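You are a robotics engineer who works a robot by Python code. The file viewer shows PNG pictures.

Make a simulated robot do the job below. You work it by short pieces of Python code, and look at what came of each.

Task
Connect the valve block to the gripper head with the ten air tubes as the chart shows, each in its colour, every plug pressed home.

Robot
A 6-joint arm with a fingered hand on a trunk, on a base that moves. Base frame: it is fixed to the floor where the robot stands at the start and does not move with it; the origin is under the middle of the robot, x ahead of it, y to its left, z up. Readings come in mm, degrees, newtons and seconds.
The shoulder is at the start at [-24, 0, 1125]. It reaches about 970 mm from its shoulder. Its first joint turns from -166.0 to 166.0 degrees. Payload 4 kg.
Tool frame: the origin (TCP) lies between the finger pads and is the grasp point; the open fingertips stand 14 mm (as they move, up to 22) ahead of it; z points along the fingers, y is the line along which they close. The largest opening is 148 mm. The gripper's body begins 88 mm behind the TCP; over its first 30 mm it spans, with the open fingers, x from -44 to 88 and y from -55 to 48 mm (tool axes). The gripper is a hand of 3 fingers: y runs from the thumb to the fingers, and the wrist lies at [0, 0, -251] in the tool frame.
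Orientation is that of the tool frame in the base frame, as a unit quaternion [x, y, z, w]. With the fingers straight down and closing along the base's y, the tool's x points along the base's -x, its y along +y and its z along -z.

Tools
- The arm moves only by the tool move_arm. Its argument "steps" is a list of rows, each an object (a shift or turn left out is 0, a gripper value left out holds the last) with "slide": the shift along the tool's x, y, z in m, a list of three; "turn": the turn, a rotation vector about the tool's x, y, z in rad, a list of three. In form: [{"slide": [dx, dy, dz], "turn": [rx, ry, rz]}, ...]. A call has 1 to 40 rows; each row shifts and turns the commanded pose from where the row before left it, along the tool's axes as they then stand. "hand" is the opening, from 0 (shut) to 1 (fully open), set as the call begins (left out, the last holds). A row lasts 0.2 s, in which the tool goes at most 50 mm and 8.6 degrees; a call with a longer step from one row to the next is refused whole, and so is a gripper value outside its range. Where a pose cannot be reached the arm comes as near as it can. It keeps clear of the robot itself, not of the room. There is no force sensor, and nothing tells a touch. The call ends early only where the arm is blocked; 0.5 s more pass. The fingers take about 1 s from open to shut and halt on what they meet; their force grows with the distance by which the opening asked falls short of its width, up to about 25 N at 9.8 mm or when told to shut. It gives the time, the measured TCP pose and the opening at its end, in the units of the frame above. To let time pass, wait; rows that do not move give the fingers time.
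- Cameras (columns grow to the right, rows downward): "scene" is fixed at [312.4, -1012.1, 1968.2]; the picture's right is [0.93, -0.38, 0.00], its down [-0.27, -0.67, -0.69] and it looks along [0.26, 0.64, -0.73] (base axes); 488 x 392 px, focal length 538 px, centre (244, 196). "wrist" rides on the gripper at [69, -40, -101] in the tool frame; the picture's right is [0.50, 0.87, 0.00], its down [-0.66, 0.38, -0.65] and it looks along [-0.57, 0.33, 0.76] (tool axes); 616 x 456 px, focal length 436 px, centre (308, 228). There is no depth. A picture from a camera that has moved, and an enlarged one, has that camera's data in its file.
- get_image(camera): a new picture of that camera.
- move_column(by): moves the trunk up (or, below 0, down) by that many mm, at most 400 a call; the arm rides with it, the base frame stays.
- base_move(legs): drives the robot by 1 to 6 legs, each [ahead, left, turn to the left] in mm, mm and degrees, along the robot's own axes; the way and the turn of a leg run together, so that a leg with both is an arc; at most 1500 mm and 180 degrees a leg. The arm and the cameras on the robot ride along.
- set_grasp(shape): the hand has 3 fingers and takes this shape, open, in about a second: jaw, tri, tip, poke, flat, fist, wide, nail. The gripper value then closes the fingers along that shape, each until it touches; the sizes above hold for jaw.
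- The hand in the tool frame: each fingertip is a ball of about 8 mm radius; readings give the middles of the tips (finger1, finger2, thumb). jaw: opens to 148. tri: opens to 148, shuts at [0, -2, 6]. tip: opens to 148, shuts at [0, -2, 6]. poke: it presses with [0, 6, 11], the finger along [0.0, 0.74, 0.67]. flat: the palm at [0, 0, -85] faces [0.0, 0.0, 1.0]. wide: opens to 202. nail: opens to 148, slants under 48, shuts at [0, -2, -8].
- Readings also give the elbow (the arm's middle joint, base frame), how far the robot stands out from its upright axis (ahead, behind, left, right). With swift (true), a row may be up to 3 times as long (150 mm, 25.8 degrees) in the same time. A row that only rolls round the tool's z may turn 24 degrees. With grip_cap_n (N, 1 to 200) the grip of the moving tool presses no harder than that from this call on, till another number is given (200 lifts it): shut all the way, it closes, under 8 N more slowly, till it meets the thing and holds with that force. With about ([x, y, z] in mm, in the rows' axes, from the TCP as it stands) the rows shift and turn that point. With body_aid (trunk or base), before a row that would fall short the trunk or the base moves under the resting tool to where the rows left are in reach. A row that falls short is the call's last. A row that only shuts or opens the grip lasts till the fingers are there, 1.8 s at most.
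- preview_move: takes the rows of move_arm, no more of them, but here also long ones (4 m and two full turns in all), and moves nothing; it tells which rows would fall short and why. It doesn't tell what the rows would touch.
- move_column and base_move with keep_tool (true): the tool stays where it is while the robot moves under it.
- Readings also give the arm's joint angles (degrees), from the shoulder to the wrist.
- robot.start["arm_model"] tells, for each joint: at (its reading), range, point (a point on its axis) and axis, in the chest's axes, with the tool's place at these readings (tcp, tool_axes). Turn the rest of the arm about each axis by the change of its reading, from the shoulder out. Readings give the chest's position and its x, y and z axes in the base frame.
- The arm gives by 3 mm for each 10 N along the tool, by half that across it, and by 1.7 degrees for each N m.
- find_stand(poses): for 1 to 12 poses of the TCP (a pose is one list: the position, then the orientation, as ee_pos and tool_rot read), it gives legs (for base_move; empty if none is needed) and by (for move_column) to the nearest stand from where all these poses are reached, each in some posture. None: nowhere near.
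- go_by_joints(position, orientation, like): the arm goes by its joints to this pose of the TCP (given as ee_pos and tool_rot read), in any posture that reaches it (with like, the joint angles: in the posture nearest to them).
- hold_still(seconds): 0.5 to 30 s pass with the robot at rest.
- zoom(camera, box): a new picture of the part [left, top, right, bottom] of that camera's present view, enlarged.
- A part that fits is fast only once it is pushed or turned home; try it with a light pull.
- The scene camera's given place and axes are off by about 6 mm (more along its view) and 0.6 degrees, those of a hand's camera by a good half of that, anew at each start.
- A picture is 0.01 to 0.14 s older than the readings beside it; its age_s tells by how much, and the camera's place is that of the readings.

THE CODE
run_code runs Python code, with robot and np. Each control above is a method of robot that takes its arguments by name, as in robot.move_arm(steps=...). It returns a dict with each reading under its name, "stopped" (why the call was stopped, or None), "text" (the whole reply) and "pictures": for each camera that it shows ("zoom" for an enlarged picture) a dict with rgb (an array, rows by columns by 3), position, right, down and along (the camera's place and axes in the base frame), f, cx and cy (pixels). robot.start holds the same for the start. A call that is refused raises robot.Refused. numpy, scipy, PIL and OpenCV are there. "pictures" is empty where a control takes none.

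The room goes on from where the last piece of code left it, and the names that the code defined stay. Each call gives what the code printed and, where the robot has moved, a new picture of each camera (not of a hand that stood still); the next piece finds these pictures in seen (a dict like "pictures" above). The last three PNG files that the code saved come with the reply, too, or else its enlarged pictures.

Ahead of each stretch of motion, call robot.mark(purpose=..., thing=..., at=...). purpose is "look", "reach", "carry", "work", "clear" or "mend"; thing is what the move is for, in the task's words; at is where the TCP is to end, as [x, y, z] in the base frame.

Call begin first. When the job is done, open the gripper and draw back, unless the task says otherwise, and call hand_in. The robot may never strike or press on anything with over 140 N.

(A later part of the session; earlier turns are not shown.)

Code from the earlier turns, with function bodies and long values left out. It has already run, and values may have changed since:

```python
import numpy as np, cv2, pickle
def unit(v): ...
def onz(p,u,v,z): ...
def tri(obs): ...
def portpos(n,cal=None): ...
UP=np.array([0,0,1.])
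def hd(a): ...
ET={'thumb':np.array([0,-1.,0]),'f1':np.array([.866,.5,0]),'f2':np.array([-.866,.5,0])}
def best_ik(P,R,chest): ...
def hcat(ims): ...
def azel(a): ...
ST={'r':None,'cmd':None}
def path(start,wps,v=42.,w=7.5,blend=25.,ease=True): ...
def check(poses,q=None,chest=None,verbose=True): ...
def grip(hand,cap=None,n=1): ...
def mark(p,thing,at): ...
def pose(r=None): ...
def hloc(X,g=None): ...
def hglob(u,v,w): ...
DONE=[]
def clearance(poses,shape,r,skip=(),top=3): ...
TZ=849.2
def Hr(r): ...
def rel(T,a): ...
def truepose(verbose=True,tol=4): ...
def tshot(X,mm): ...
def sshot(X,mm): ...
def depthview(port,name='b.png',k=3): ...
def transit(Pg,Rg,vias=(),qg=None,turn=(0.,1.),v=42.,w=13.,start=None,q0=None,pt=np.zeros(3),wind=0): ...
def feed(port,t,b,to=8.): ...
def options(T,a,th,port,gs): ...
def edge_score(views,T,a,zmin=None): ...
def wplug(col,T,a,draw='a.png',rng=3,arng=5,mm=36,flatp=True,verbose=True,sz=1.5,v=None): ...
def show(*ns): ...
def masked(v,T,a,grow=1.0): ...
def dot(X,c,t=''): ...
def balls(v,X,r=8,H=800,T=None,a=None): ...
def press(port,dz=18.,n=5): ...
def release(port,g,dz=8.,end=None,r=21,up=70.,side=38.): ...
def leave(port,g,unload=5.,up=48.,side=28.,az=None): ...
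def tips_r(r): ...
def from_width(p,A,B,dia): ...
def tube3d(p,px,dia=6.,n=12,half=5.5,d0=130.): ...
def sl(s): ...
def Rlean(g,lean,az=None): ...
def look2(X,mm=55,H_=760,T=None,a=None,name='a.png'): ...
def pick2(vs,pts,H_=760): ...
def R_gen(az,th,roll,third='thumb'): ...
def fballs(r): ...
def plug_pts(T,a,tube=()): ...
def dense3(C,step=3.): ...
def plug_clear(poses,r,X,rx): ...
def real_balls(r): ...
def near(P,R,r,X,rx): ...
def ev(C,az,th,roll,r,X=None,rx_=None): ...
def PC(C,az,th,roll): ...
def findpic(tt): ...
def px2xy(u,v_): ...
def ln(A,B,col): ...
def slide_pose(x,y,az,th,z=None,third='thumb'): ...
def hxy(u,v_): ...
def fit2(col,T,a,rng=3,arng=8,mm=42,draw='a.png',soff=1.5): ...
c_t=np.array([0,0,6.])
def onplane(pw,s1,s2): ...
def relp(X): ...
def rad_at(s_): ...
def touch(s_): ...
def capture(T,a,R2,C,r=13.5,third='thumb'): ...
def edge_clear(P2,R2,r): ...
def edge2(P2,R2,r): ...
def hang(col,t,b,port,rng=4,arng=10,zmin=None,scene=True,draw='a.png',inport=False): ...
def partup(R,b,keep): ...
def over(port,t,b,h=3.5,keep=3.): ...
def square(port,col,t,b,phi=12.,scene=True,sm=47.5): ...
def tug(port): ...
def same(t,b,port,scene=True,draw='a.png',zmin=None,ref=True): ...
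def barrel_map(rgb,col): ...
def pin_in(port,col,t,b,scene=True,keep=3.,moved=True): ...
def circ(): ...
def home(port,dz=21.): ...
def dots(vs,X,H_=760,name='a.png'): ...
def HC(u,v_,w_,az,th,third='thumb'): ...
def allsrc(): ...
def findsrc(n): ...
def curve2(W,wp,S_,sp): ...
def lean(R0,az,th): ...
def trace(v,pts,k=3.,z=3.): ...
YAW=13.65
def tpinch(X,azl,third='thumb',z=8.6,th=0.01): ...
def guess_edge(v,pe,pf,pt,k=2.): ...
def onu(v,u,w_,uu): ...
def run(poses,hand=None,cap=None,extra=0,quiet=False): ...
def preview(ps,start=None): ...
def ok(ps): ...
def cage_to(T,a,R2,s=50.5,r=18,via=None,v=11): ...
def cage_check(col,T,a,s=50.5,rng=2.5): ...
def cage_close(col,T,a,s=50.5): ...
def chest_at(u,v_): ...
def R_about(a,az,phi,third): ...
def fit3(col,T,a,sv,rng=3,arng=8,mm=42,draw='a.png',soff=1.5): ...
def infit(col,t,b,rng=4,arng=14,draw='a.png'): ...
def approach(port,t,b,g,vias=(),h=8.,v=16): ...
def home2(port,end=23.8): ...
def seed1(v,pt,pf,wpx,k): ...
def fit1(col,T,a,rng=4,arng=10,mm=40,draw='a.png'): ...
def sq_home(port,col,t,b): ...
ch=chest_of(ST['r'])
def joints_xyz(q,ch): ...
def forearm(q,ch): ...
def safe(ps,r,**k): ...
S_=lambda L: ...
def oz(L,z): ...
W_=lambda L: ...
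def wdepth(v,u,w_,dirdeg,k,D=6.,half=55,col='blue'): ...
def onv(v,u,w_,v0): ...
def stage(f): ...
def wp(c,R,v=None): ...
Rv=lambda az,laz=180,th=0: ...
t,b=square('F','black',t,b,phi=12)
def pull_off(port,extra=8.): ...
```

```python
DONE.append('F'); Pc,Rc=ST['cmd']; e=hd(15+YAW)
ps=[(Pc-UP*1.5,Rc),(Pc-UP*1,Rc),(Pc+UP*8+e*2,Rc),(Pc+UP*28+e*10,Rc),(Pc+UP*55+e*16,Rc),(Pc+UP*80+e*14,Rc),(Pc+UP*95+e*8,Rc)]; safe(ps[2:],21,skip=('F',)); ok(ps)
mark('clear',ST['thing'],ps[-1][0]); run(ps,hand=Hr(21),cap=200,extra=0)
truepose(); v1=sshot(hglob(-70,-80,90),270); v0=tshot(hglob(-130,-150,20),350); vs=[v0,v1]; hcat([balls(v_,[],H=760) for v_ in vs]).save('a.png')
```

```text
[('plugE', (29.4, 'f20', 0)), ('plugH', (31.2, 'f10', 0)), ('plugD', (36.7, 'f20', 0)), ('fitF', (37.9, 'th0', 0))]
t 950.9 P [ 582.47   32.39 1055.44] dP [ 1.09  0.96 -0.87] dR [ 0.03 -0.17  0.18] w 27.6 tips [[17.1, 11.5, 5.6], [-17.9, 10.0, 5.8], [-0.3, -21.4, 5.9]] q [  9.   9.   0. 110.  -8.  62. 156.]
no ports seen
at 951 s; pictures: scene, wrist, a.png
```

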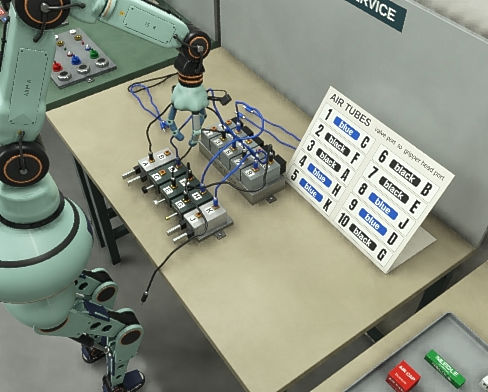

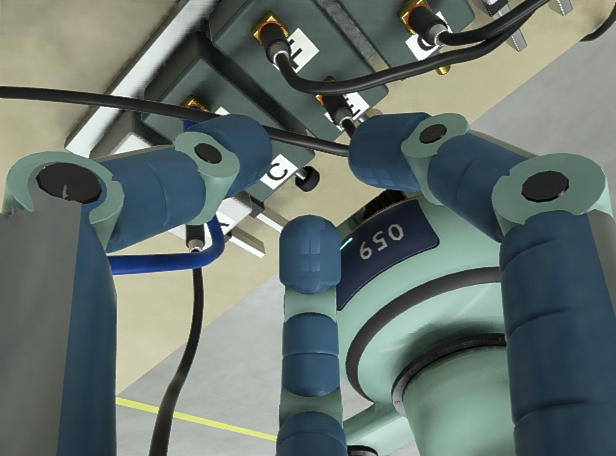

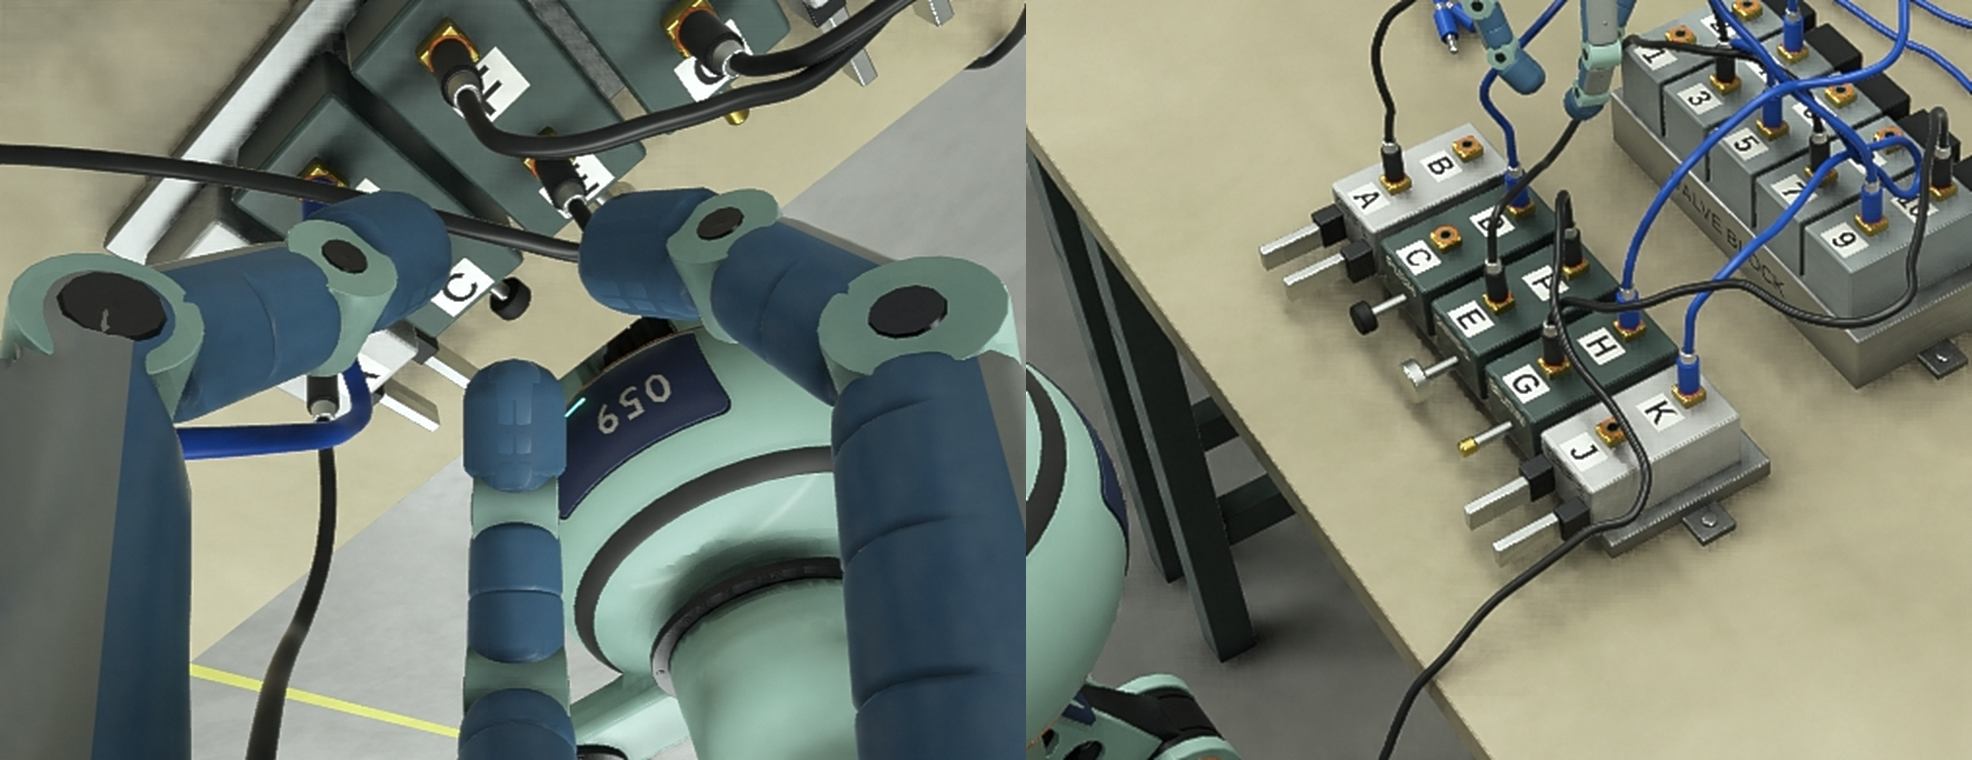

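```python
v1=sshot(hglob(-195,-185,-35),90); balls(v1,[],H=800).save('a.png')
```

```text
at 951 s; pictures: a.png
```

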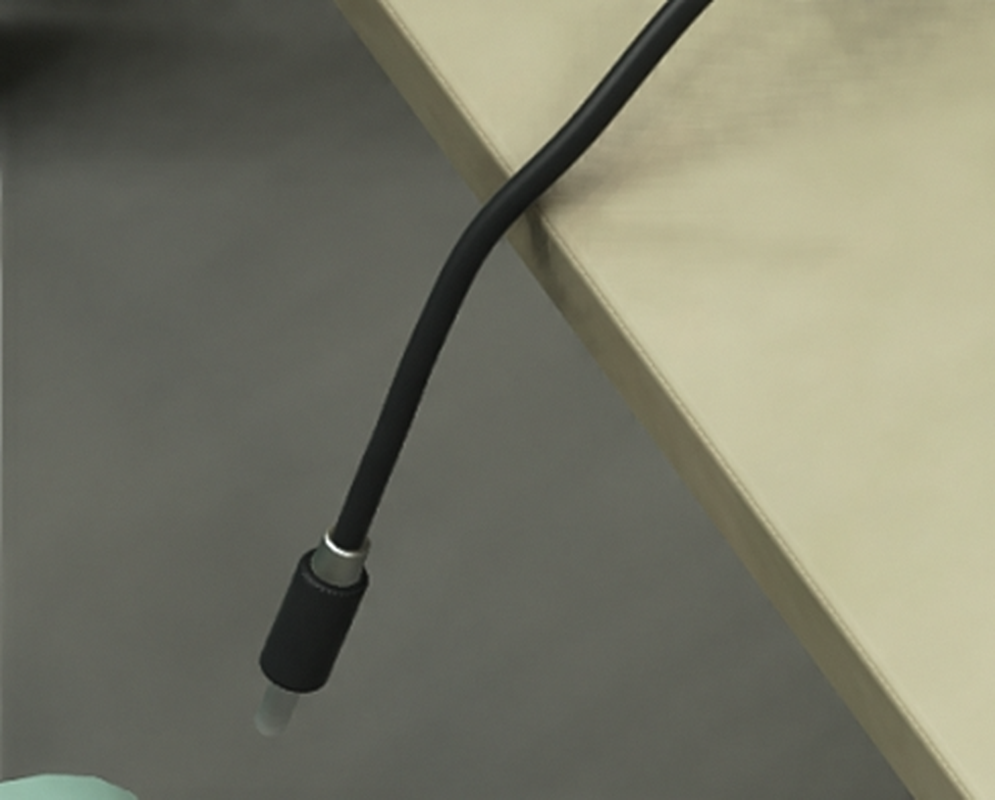

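```python
k=v1['rgb'].shape[0]/800; E=hloc(onz(v1,527*k,190*k,TZ+3)); print(E)
for dv in (-10,0,10):
    F=onv(v1,348*k,540*k,E[1]+dv); Tt=onv(v1,272*k,725*k,E[1]+dv*1.5); print(F.round(),Tt.round(),np.linalg.norm(F-Tt).round(),np.linalg.norm(F-E).round())
F=hglob(*onv(v1,348*k,540*k,E[1]+3)); a=unit(hglob(*onv(v1,272*k,725*k,E[1]+5))-F); T=F+a*45; print(azel(a))
for third in ('thumb','f1'):
  for az in (180,195,210,225):
    R2=R_about(a,az+YAW,35,third); C=T-a*49.3; o=best_ik(C-R2@c_t,R2,ch); print(third,az,clearance([(C-R2@c_t,R2)],'jaw',18)[0],[np.round(x) for x in o],np.round(forearm(o[0],ch)))
```

```text
[-178.5  -174.68    3.  ]
[-227. -185.  -51.] [-250. -190.  -84.] 40.0 74.0
[-224. -175.  -67.] [-245. -175. -108.] 47.0 83.0
[-221. -165.  -82.] [-241. -160. -132.] 54.0 96.0
(-171.8, -64.6)
thumb 180 ('table', (15.7, 'f12', 0)) [array([  70.,   39.,    0.,  140.,  101.,   17., -171.]), np.float64(0.0)] 205.0
thumb 195 ('table', (4.7, 'f22', 0)) [array([  71.,   41.,    0.,  133.,   58.,   22., -144.]), np.float64(0.0)] 198.0
thumb 210 ('table', (-5.6, 'f22', 0)) [array([  71.,   44.,    0.,  126.,   36.,   32., -135.]), np.float64(0.0)] 185.0
thumb 225 ('table', (-10.4, 'f22', 0)) [array([  69.,   47.,    0.,  119.,   25.,   41., -135.]), np.float64(0.0)] 166.0
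f1 180 ('table', (15.7, 'f22', 0)) [array([ 70.,  39.,   0., 140., 101.,  17.,  69.]), np.float64(0.0)] 205.0
f1 195 ('table', (4.7, 'th2', 0)) [array([ 71.,  41.,   0., 133.,  58.,  22.,  96.]), np.float64(0.0)] 198.0
f1 210 ('table', (-5.6, 'th2', 0)) [array([ 71.,  44.,   0., 126.,  36.,  32., 105.]), np.float64(0.0)] 185.0
f1 225 ('table', (-10.4, 'th2', 0)) [array([ 69.,  47.,   0., 119.,  25.,  41., 105.]), np.float64(0.0)] 166.0
at 951 s; pictures: none, as the robot has not moved
```

```python
R2=R_about(a,192+YAW,35,'thumb'); C=T-a*49.3; n_=unit(hd(192+YAW)-a*(hd(192+YAW)@a)); Ch=C+n_*34-a*26
P,R=pose(); ST['cmd']=(P,R)
ps=transit(Ch-R2@c_t,R2,vias=[hglob(5,-18,225),hglob(-90,-90,225),hglob(-205,-175,130),hglob(-240,-180,30)],pt=c_t,v=32,w=15,turn=(.2,.9)); safe(ps,22); ok(ps)
mark('reach',ST['thing'],C-R2@c_t); run(ps,hand=Hr(22),extra=2)
vs=look2(T-a*35,70,T=T,a=a); v2=sshot(hglob(60,20,130),260); balls(v2,[],H=760).save('b.png')
```

```text
transit rows 22 roll -173.0 end [  76.   35.    0.  135.   50.   24. -137.] min [   9.   -5.    0.  110.   -8.   24. -137.] max [ 76.  35.   0. 137.  50.  64. 156.] step 23.0
[('table', (26.3, 'f21', 21)), ('bar', (89.7, 'f10', 15)), ('plugF', (89.9, 'th0', 0)), ('plugE', (100.5, 'f20', 0))]
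t 955.7 P [ 354.49 -215.55  824.32] dP [-1.51 -1.28 -0.46] dR [ 0.31 -0.01  0.13] w 28.4 tips [[19.2, 11.1, 5.7], [-19.1, 11.6, 5.2], [-0.3, -21.4, 5.9]] q [  76.   35.    0.  135.   50.   24. -137.]
at 956 s; pictures: scene, wrist, a.png, b.png
```

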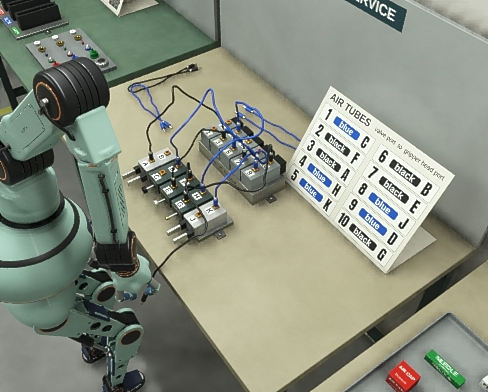

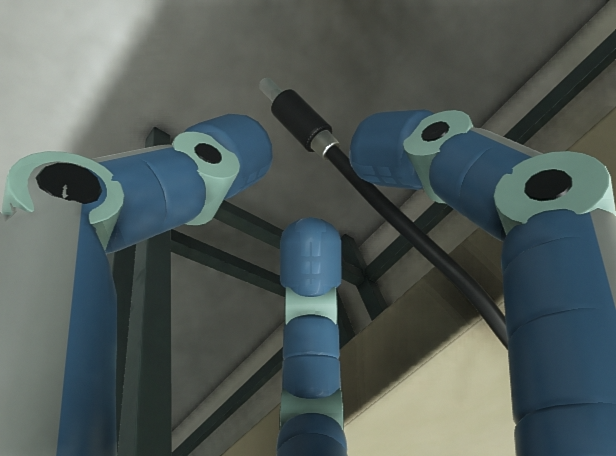

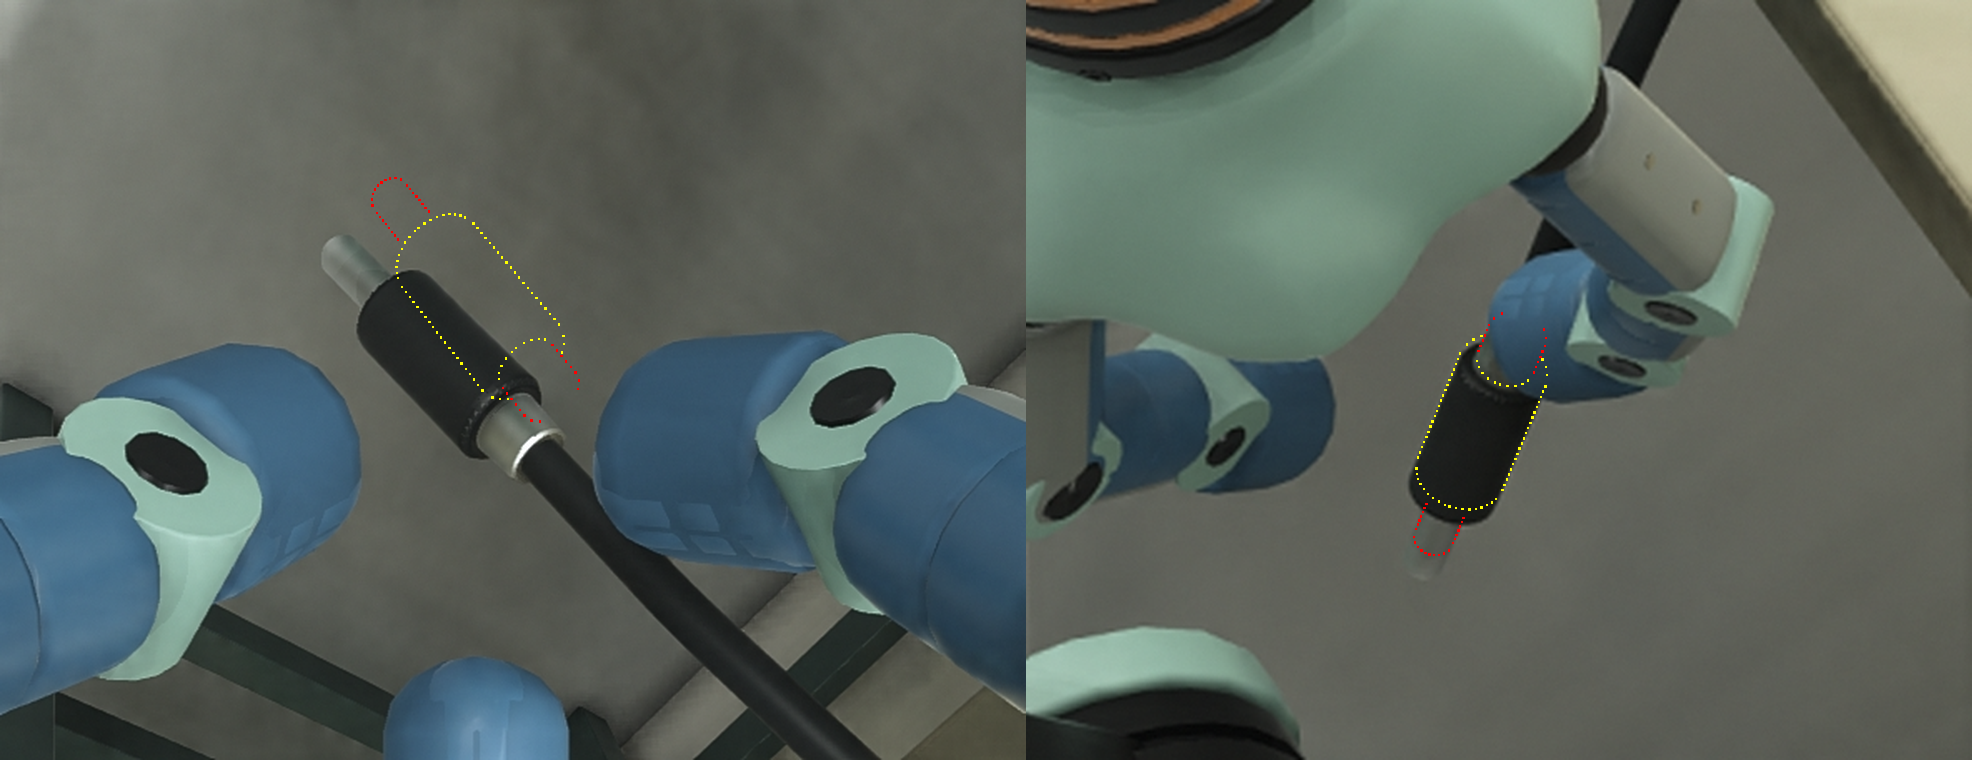

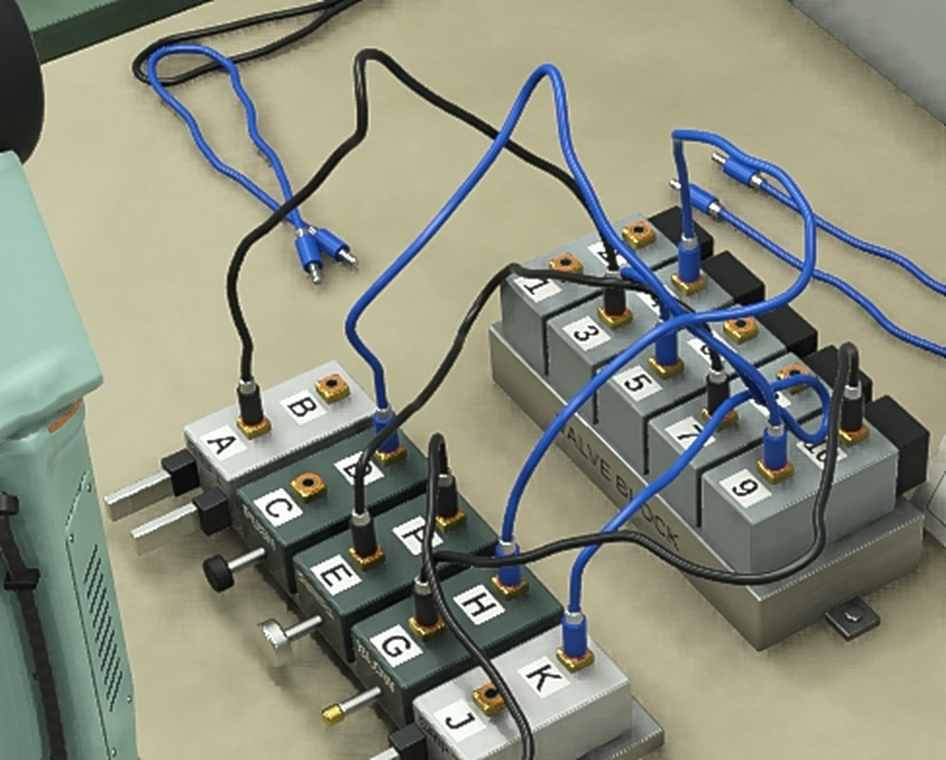

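```python
k=v1['rgb'].shape[0]/800; k0=vs[0]['rgb'].shape[0]/760
F=tri([(vs[0],540*k0,455*k0),(v1,348*k,540*k)])[0]; Tt=tri([(vs[0],335*k0,250*k0),(v1,272*k,725*k)])[0]; a=unit(Tt-F); T=F+a*45
T,a=fit3('black',T,a,v1,draw='b.png'); rel(T,a)
R2=R_about(a,190+YAW,35,'thumb'); C=T-a*49.5; n_=unit(hd(190+YAW)-a*(hd(190+YAW)@a))
cage_to(T,a,R2,s=49.5,r=18.5,via=[C+n_*12-a*6],v=9)
truepose(verbose=False); T,a=fit3('black',T,a,v1,rng=2.5,arng=6); P,R=pose(); d=circ()-(T-a*49.5); print('off',(d@a).round(1),(R.T@(d-a*(d@a))).round(1))
```

```text
refined [ 349.88 -212.37  746.16] (-161.9, -59.4) n 328 inl 230 med 0.057 off [-1.14 -0.17] sd [0.14 0.03 0.3 ]
tip H [-246.4 -179.  -103. ] (-161.9, -59.4) s50 [-221. -177.  -60.]
f1: s 73.2 lat -16.5 up 28.6 z -25.5 | f2: s 71.7 lat 21.1 up 21.3 z -30.5 | th: s 50.4 lat 6.0 up 49.0 z -34.7 r [22.2 22.3 21.4] tz [5.7 5.2 5.9]
transit rows 7 roll 1.0 end [  67.   37.    0.  138.   71.   13. -148.] min [  67.   35.    0.  135.   50.   13. -148.] max [  76.   37.    0.  138.   71.   24. -137.] step 5.0
[(24.3, 'f20'), (19.5, 'f20'), (15.0, 'f20'), (11.2, 'f20'), (8.5, 'th0'), (2.8, 'th0'), (0.7, 'th0')]
[('table', (3.6, 'f22', 6)), ('bar', (75.0, 'palm', 6)), ('carrier', (110.0, 'palm', 6)), ('nozzle', (121.2, 'f12', 6))]
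t 957.5 P [ 373.99 -205.76  794.31] dP [ 0.43 -0.72 -0.42] dR [-0.05  0.09 -0.02] w 21.2 tips [[16.1, 8.9, 6.3], [-15.2, 8.8, 6.1], [0.6, -18.3, 6.2]] q [  66.   38.    0.  138.   71.   12. -148.]
refined [ 350.06 -213.54  746.32] (-160.8, -58.9) n 286 inl 192 med 0.074 off [-1.6  -0.81] sd [0.13 0.1  0.34]
tip H [-246.5 -180.2 -102.9] (-160.8, -58.9) s50 [-220.8 -177.7  -60.1]
off 0.6 [0.3 0.1 0.1]
at 958 s; pictures: scene, wrist, b.png, a.png
```

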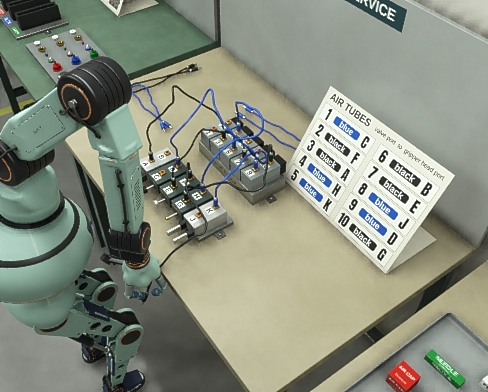

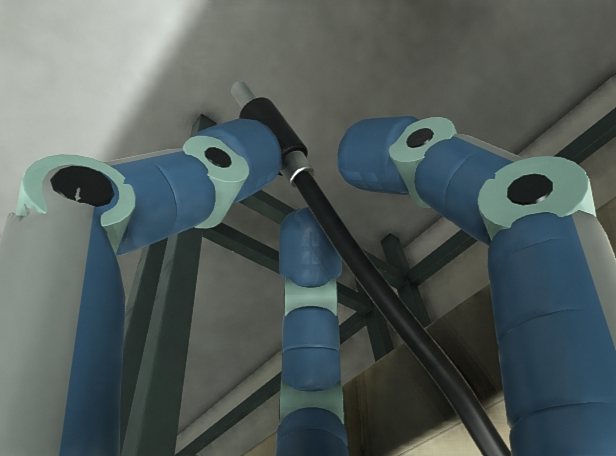

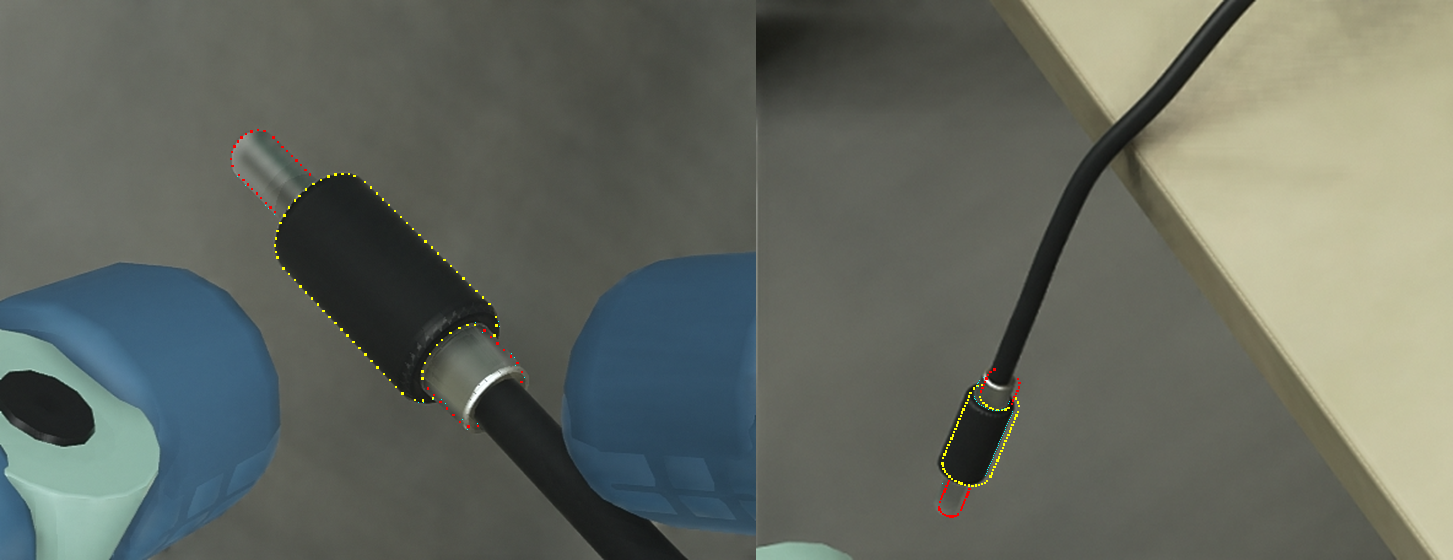

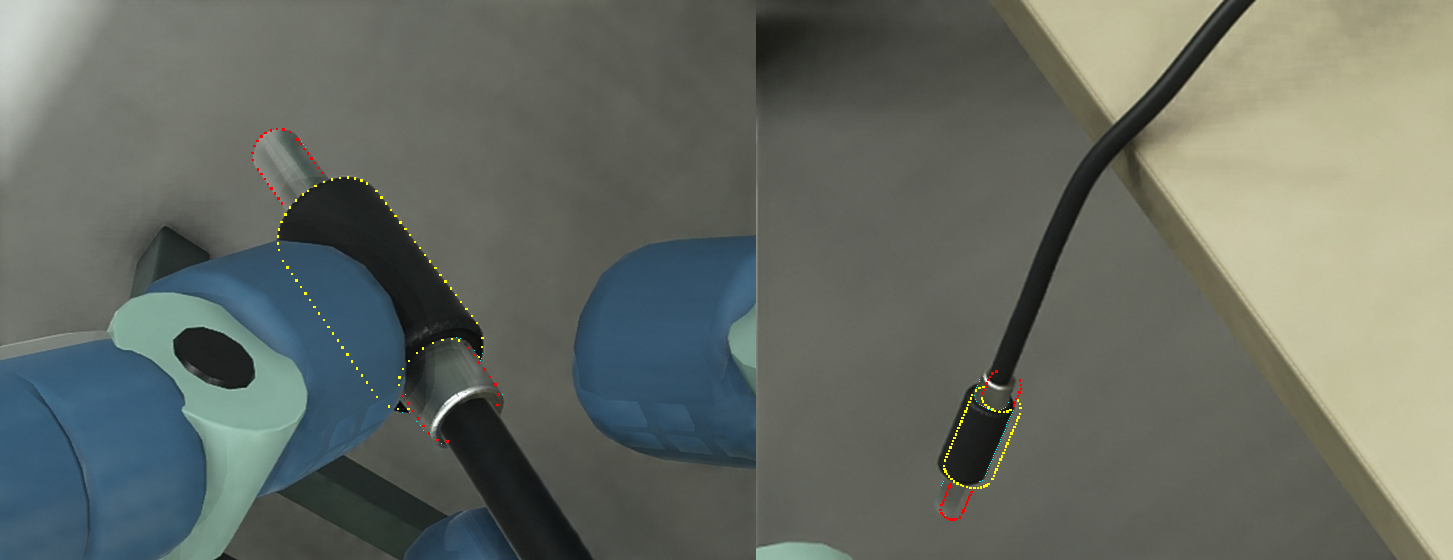

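```python
grip(0,14)
b=unit(np.array([0,0,1.])+ET['thumb']*np.tan(np.radians(25))); t=c_t+b*53
t,b=infit('black',t,b,draw='b.png'); assert (t-c_t)@b<57 and b[2]>.75
P,R=pose(); ST['cmd']=(P,R); c0=hloc(P+R@c_t)
ps=path((P,R),[wp(c0+[-8,0,22],R,10),wp((-215,-170,70),Rv(185,40,3),22),wp((-140,-85,290),Rv(165,180,8)),wp((-60,50,390),Rv(125,180,8)),wp((50,135,405),Rv(88)),wp((175,140,385),Rv(52))],v=32,w=9)
e,Q=check(ps); safe(ps,10); ok(ps)
mark('carry',ST['thing'],ps[-1][0]); run(ps,extra=2)
truepose(); v1=sshot(hglob(110,40,220),260); v0=tshot(hglob(150,60,150),260); vs=[v0,v1]; hcat([balls(v_,[],H=760) for v_ in vs]).save('a.png')
```

```text
t 958.8 P [ 374.04 -205.78  794.55] dP [ 0.49 -0.75 -0.17] dR [-0.06  0.06 -0.02] w 0.1 tips [[10.5, 3.2, 7.4], [-9.2, 2.9, 8.9], [0.4, -9.9, 5.9]] q [  66.   38.    0.  138.   71.   13. -148.]
t [ -0.15 -18.3   56.58] b [-0.02 -0.41  0.91] phi 24.4 s 52.2
rows 31 ik err 0.02 end [ -5.  16.   0.  67.  -1.  90. 132.] min [  -5.  -17.    0.   67.   -1.   13. -148.] max [ 68.  38.   0. 141.  71.  90. 132.] step 12.0
[('table', (8.6, 'f22', 0)), ('bar', (76.9, 'palm', 0)), ('carrier', (111.5, 'palm', 0)), ('nozzle', (122.1, 'f12', 4))]
t 971.6 P [ 683.45  199.23 1240.29] dP [-0.61  2.13  0.09] dR [ 0.05  0.   -0.29] w 0.1 tips [[7.5, 1.3, 7.5], [-7.3, 6.4, 7.9], [-0.2, -7.0, 5.3]] q [ -5.  17.   0.  66.  -1.  90. 133.]
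ports ['J'] shift [-0.32  0.11  0.11] rot [ 0.    0.03 -0.02] res 0.06
at 972 s; pictures: scene, wrist, b.png, a.png
```

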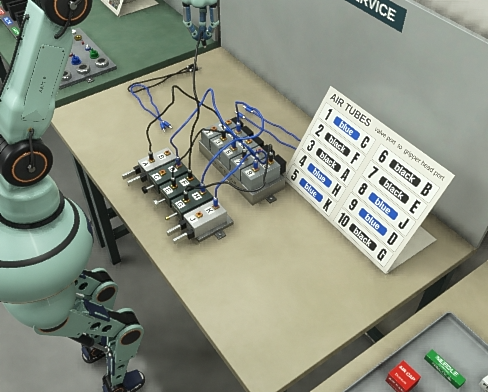

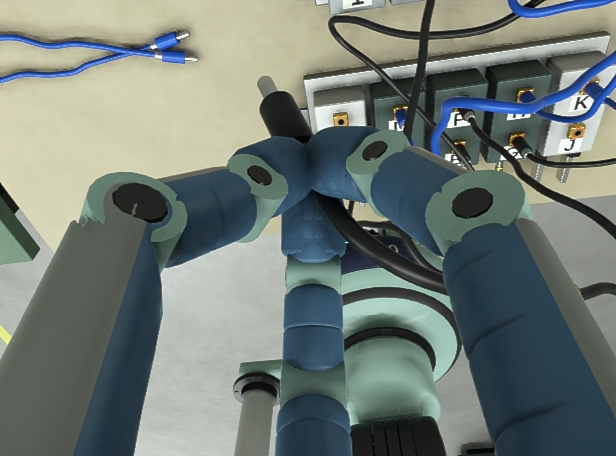

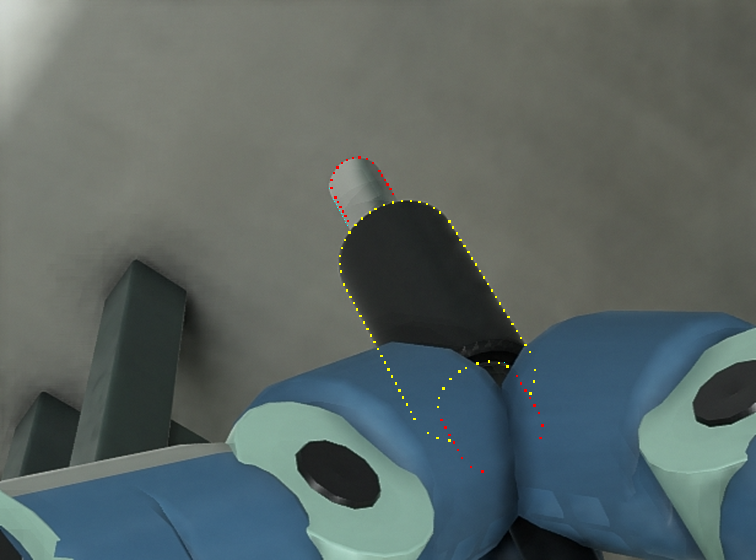

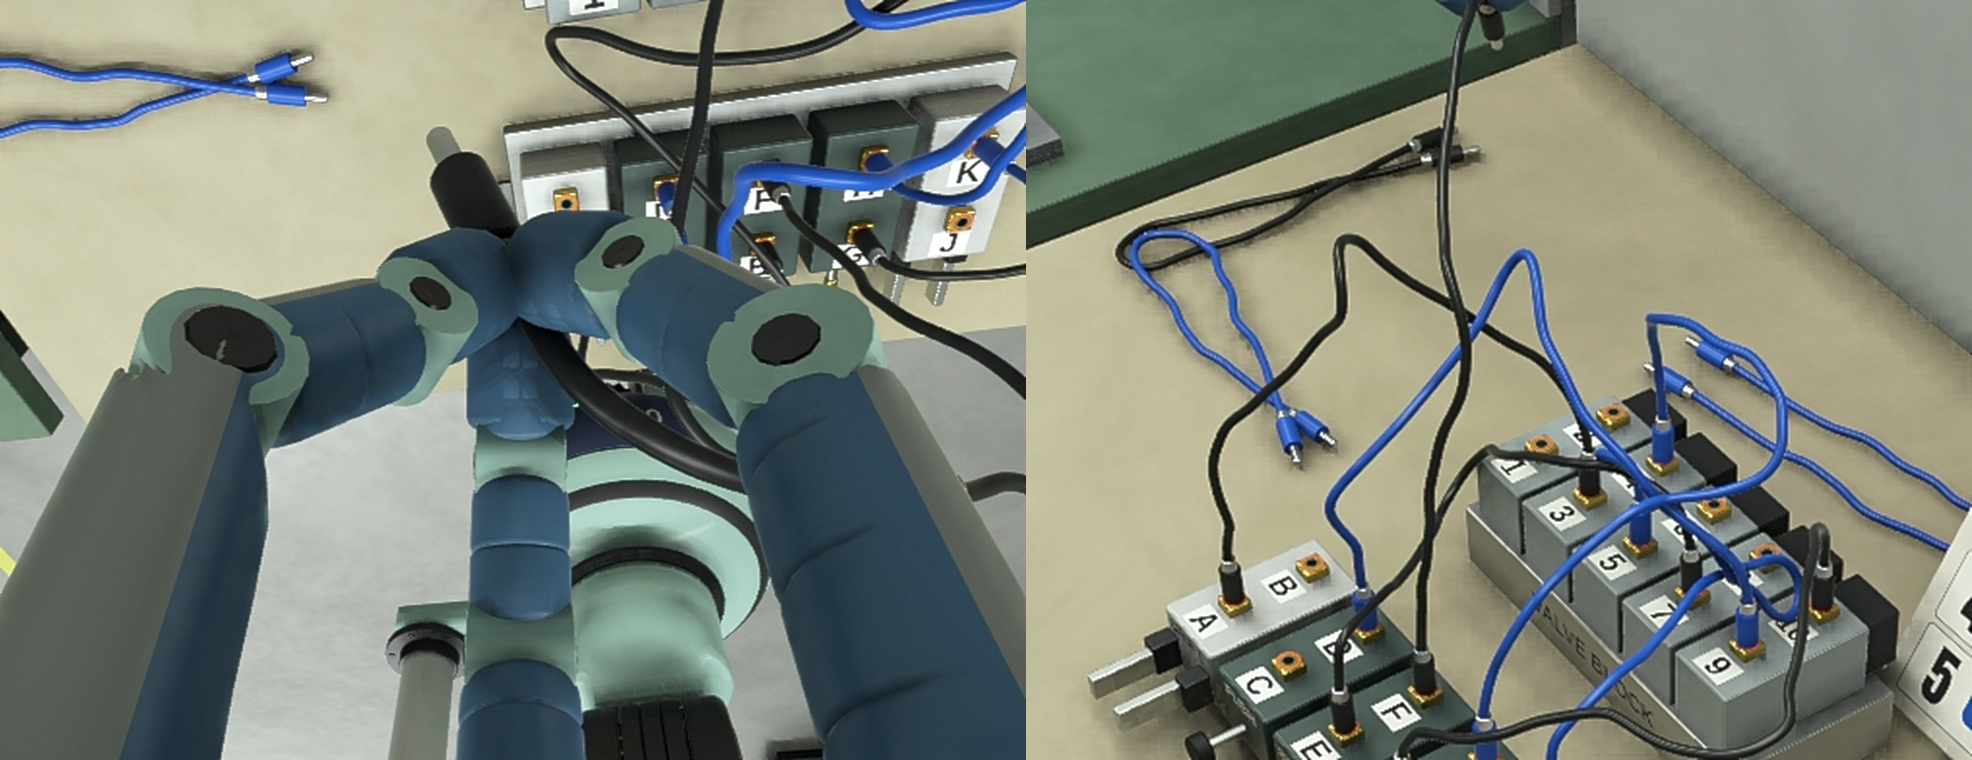

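```python
t,b=infit('black',t,b,rng=2.5,arng=10,draw='b.png')
approach('2',t,b,216+YAW,vias=[hglob(232,122,280),hglob(234,110,180)],h=9,v=22)
t,b=hang('black',t,b,'2')
```

```text
t [  2.65 -20.37  55.13] b [ 0.04 -0.43  0.9 ] phi 25.8 s 52.7
transit rows 15 roll 11.0 end [ -6.  49.   0.  49. -14.  97. 146.] min [ -6.  17.   0.  49. -14.  90. 133.] max [ -4.  49.   0.  66.  -1.  97. 146.] step 4.0
[('plug4', (38.1, 'f10', 14)), ('fit2', (47.3, 'th0', 14)), ('valve', (55.1, 'th0', 14)), ('plug3', (62.2, 'f10', 14))]
t 975.0 P [ 746.58  177.48 1017.47] dP [ 1.49 -1.47 -0.52] dR [-0.53 -0.19  0.06] w 0.1 tips [[7.5, 1.3, 7.5], [-7.3, 6.4, 7.9], [-0.2, -7.0, 5.3]] q [ -7.  50.   0.  48. -14.  98. 146.]
refined [744.37 172.45 959.87] (-97.2, -89.5) n 215 inl 157 med 0.064 off [-0.44 -0.46] sd [0.17 0.06 0.21]
t [  2.88 -20.46  54.05] b [ 0.03 -0.43  0.9 ] phi 25.7 tip-port [ 2.23 -1.72  9.43] lean [-0.06 -0.46]
at 975 s; pictures: scene, wrist, b.png, a.png
```

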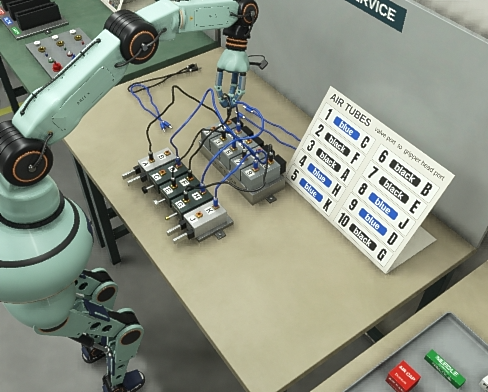

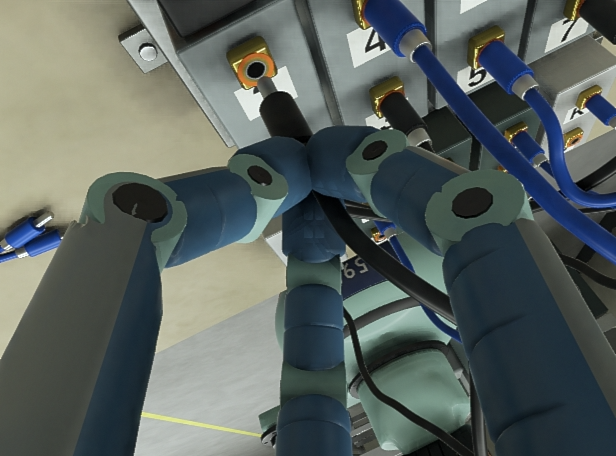

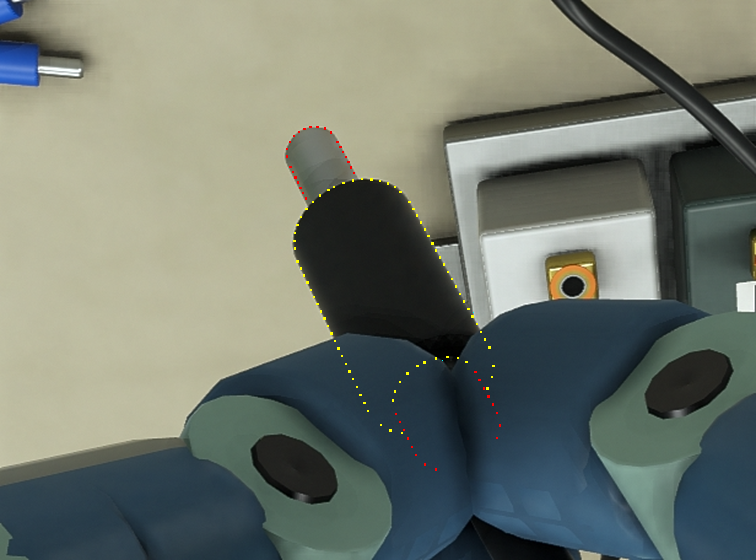

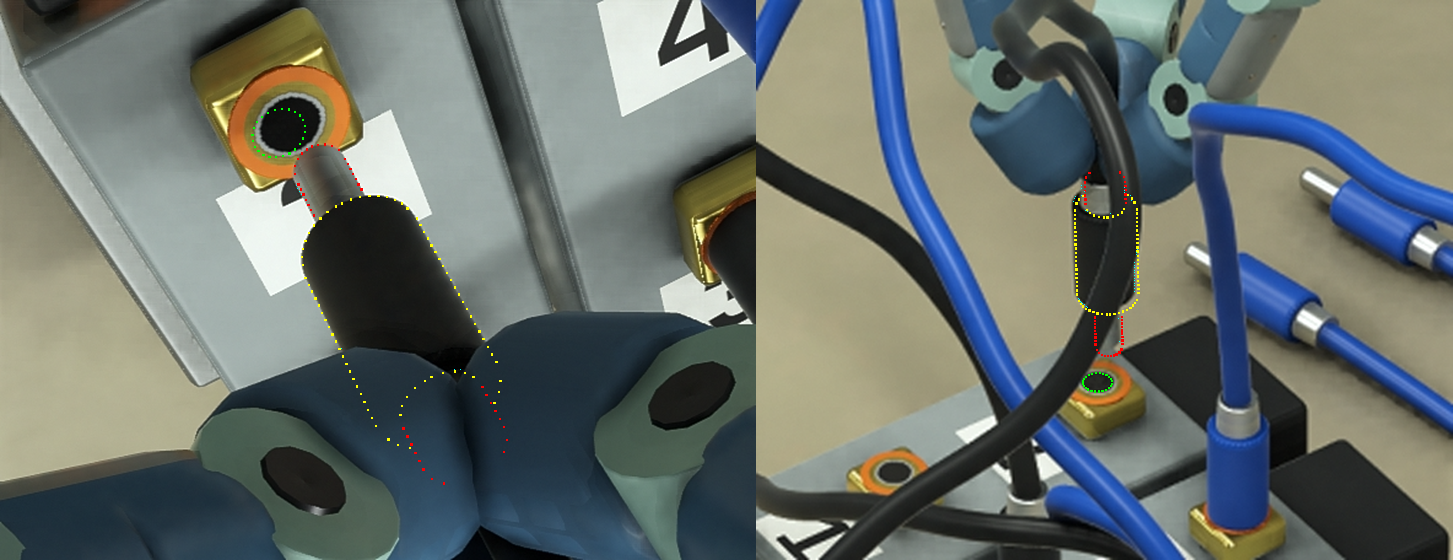

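```python
def seenport(port,u,w_):
    v=ST['vs'][0]; k=v['rgb'].shape[0]/560; q=portpos(port); q2=onz(v,u*k,w_*k,q[2]); print('port seen off by',(q2-q).round(1)); return q2-q
dq=seenport('2',290,123); P,R=pose(); t2=t-R.T@dq; print(P+R@t2-portpos('2'))
t,b=pin_in('2','black',t2,b,moved=False)
```

```text
port seen off by [ 0.9 -1.5  0. ]
[ 1.29 -0.27  9.43]
refined [742.72 173.87 945.65] (40.8, -89.1) n 171 inl 138 med 0.061 off [-0.03 -0.31] sd [0.18 0.06 0.21]
t [  2.42 -20.12  53.58] b [ 0.04 -0.45  0.89] phi 27.1 tip-port [ 0.58 -0.3  -4.79] lean [0.71 0.61]
at 976 s; pictures: scene, wrist, a.png
```

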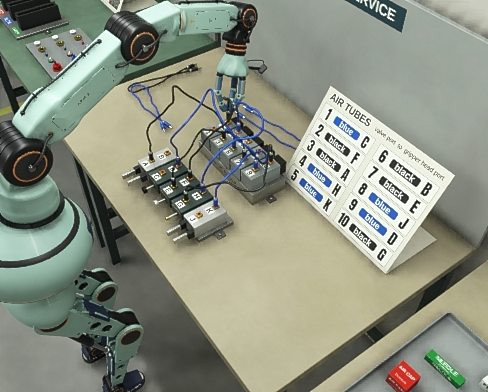

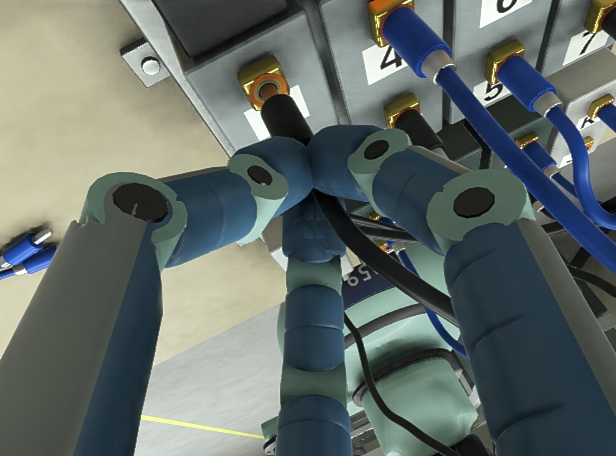

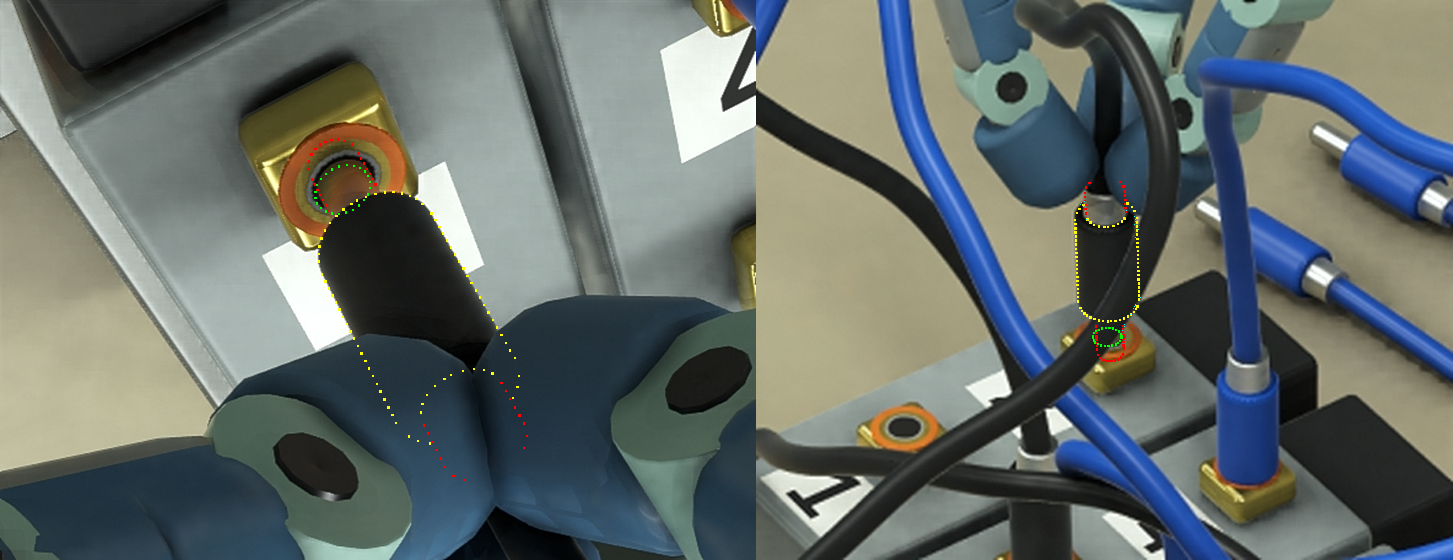

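```python
t,b=square('2','black',t,b,phi=12); print(circ()-portpos('2'))
```

```text
refined [743.28 173.63 942.22] (32.9, -87.7) n 166 inl 113 med 0.092 off [-0.42 -0.41] sd [0.16 0.05 0.26]
t [ 1.71 -9.28 56.69] b [ 0.03 -0.24  0.97] phi 14.1 tip-port [ 1.13 -0.54 -8.22] lean [1.92 1.24]
[ 0.39  0.16 42.79]
at 978 s; pictures: scene, wrist, a.png
```

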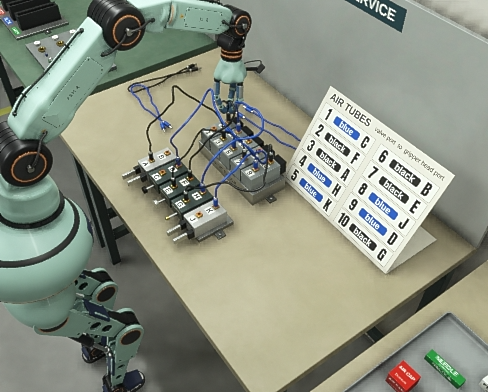

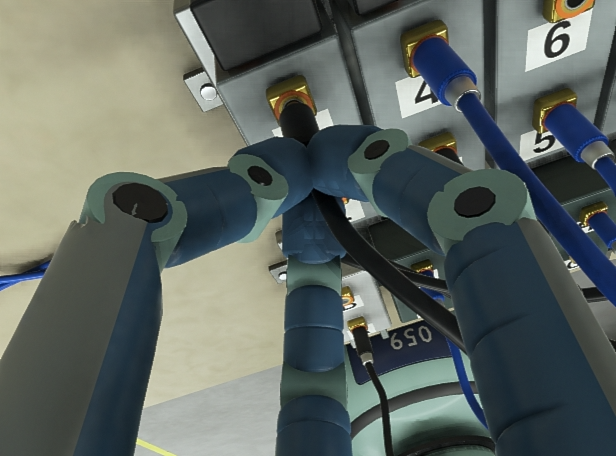

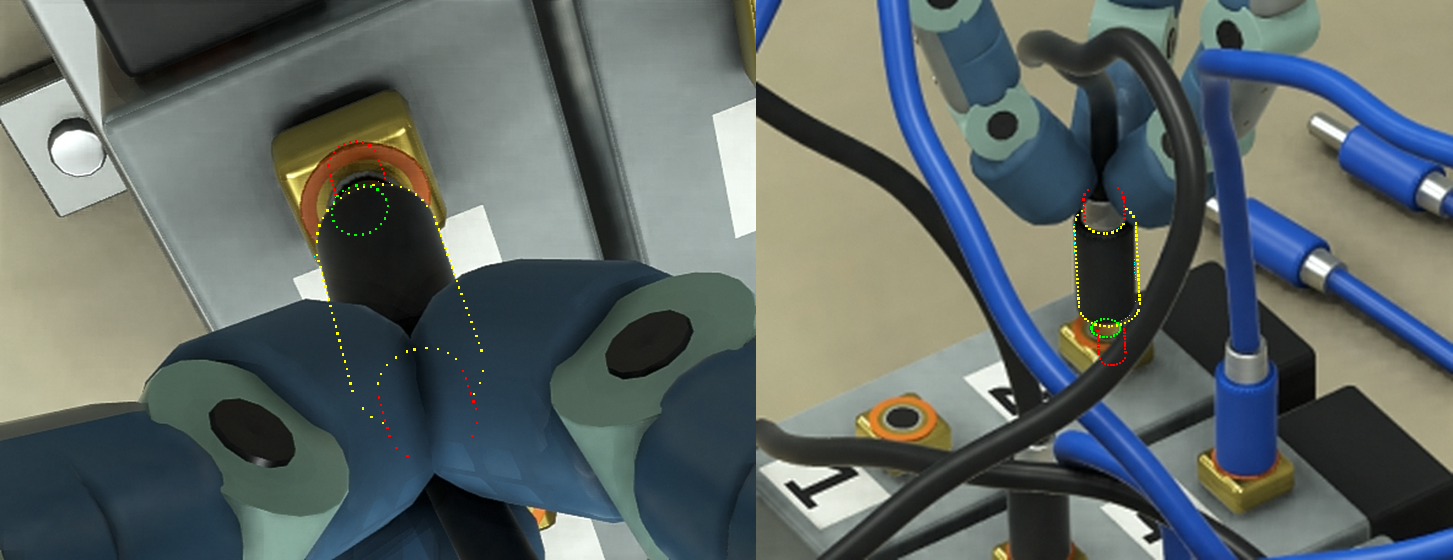

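```python
home2('2',end=23.5); pull_off('2',extra=7.5)
```

```text
top [ 0.39  0.16 42.79]
t 979.5 P [743.69 177.71 989.5 ] dP [-0.18  1.67  9.15] dR [-0.05 -0.4   0.16] w 0.1 tips [[8.8, 1.5, 6.3], [-7.5, 6.9, 8.3], [0.1, -7.4, 4.6]] q [ -4.  40.   0.  69.  -7.  74. 145.]
[ 0.18  1.6  33.01]
t 980.8 P [744.83 177.68 994.74] dP [ 0.97  1.64 -2.26] dR [0.1  0.08 0.08] w 0.1 tips [[8.8, 1.5, 6.3], [-7.7, 6.4, 8.4], [-0.1, -6.8, 6.1]] q [ -4.  40.   0.  69.  -7.  74. 144.]
at 981 s; pictures: scene, wrist, b.png
```

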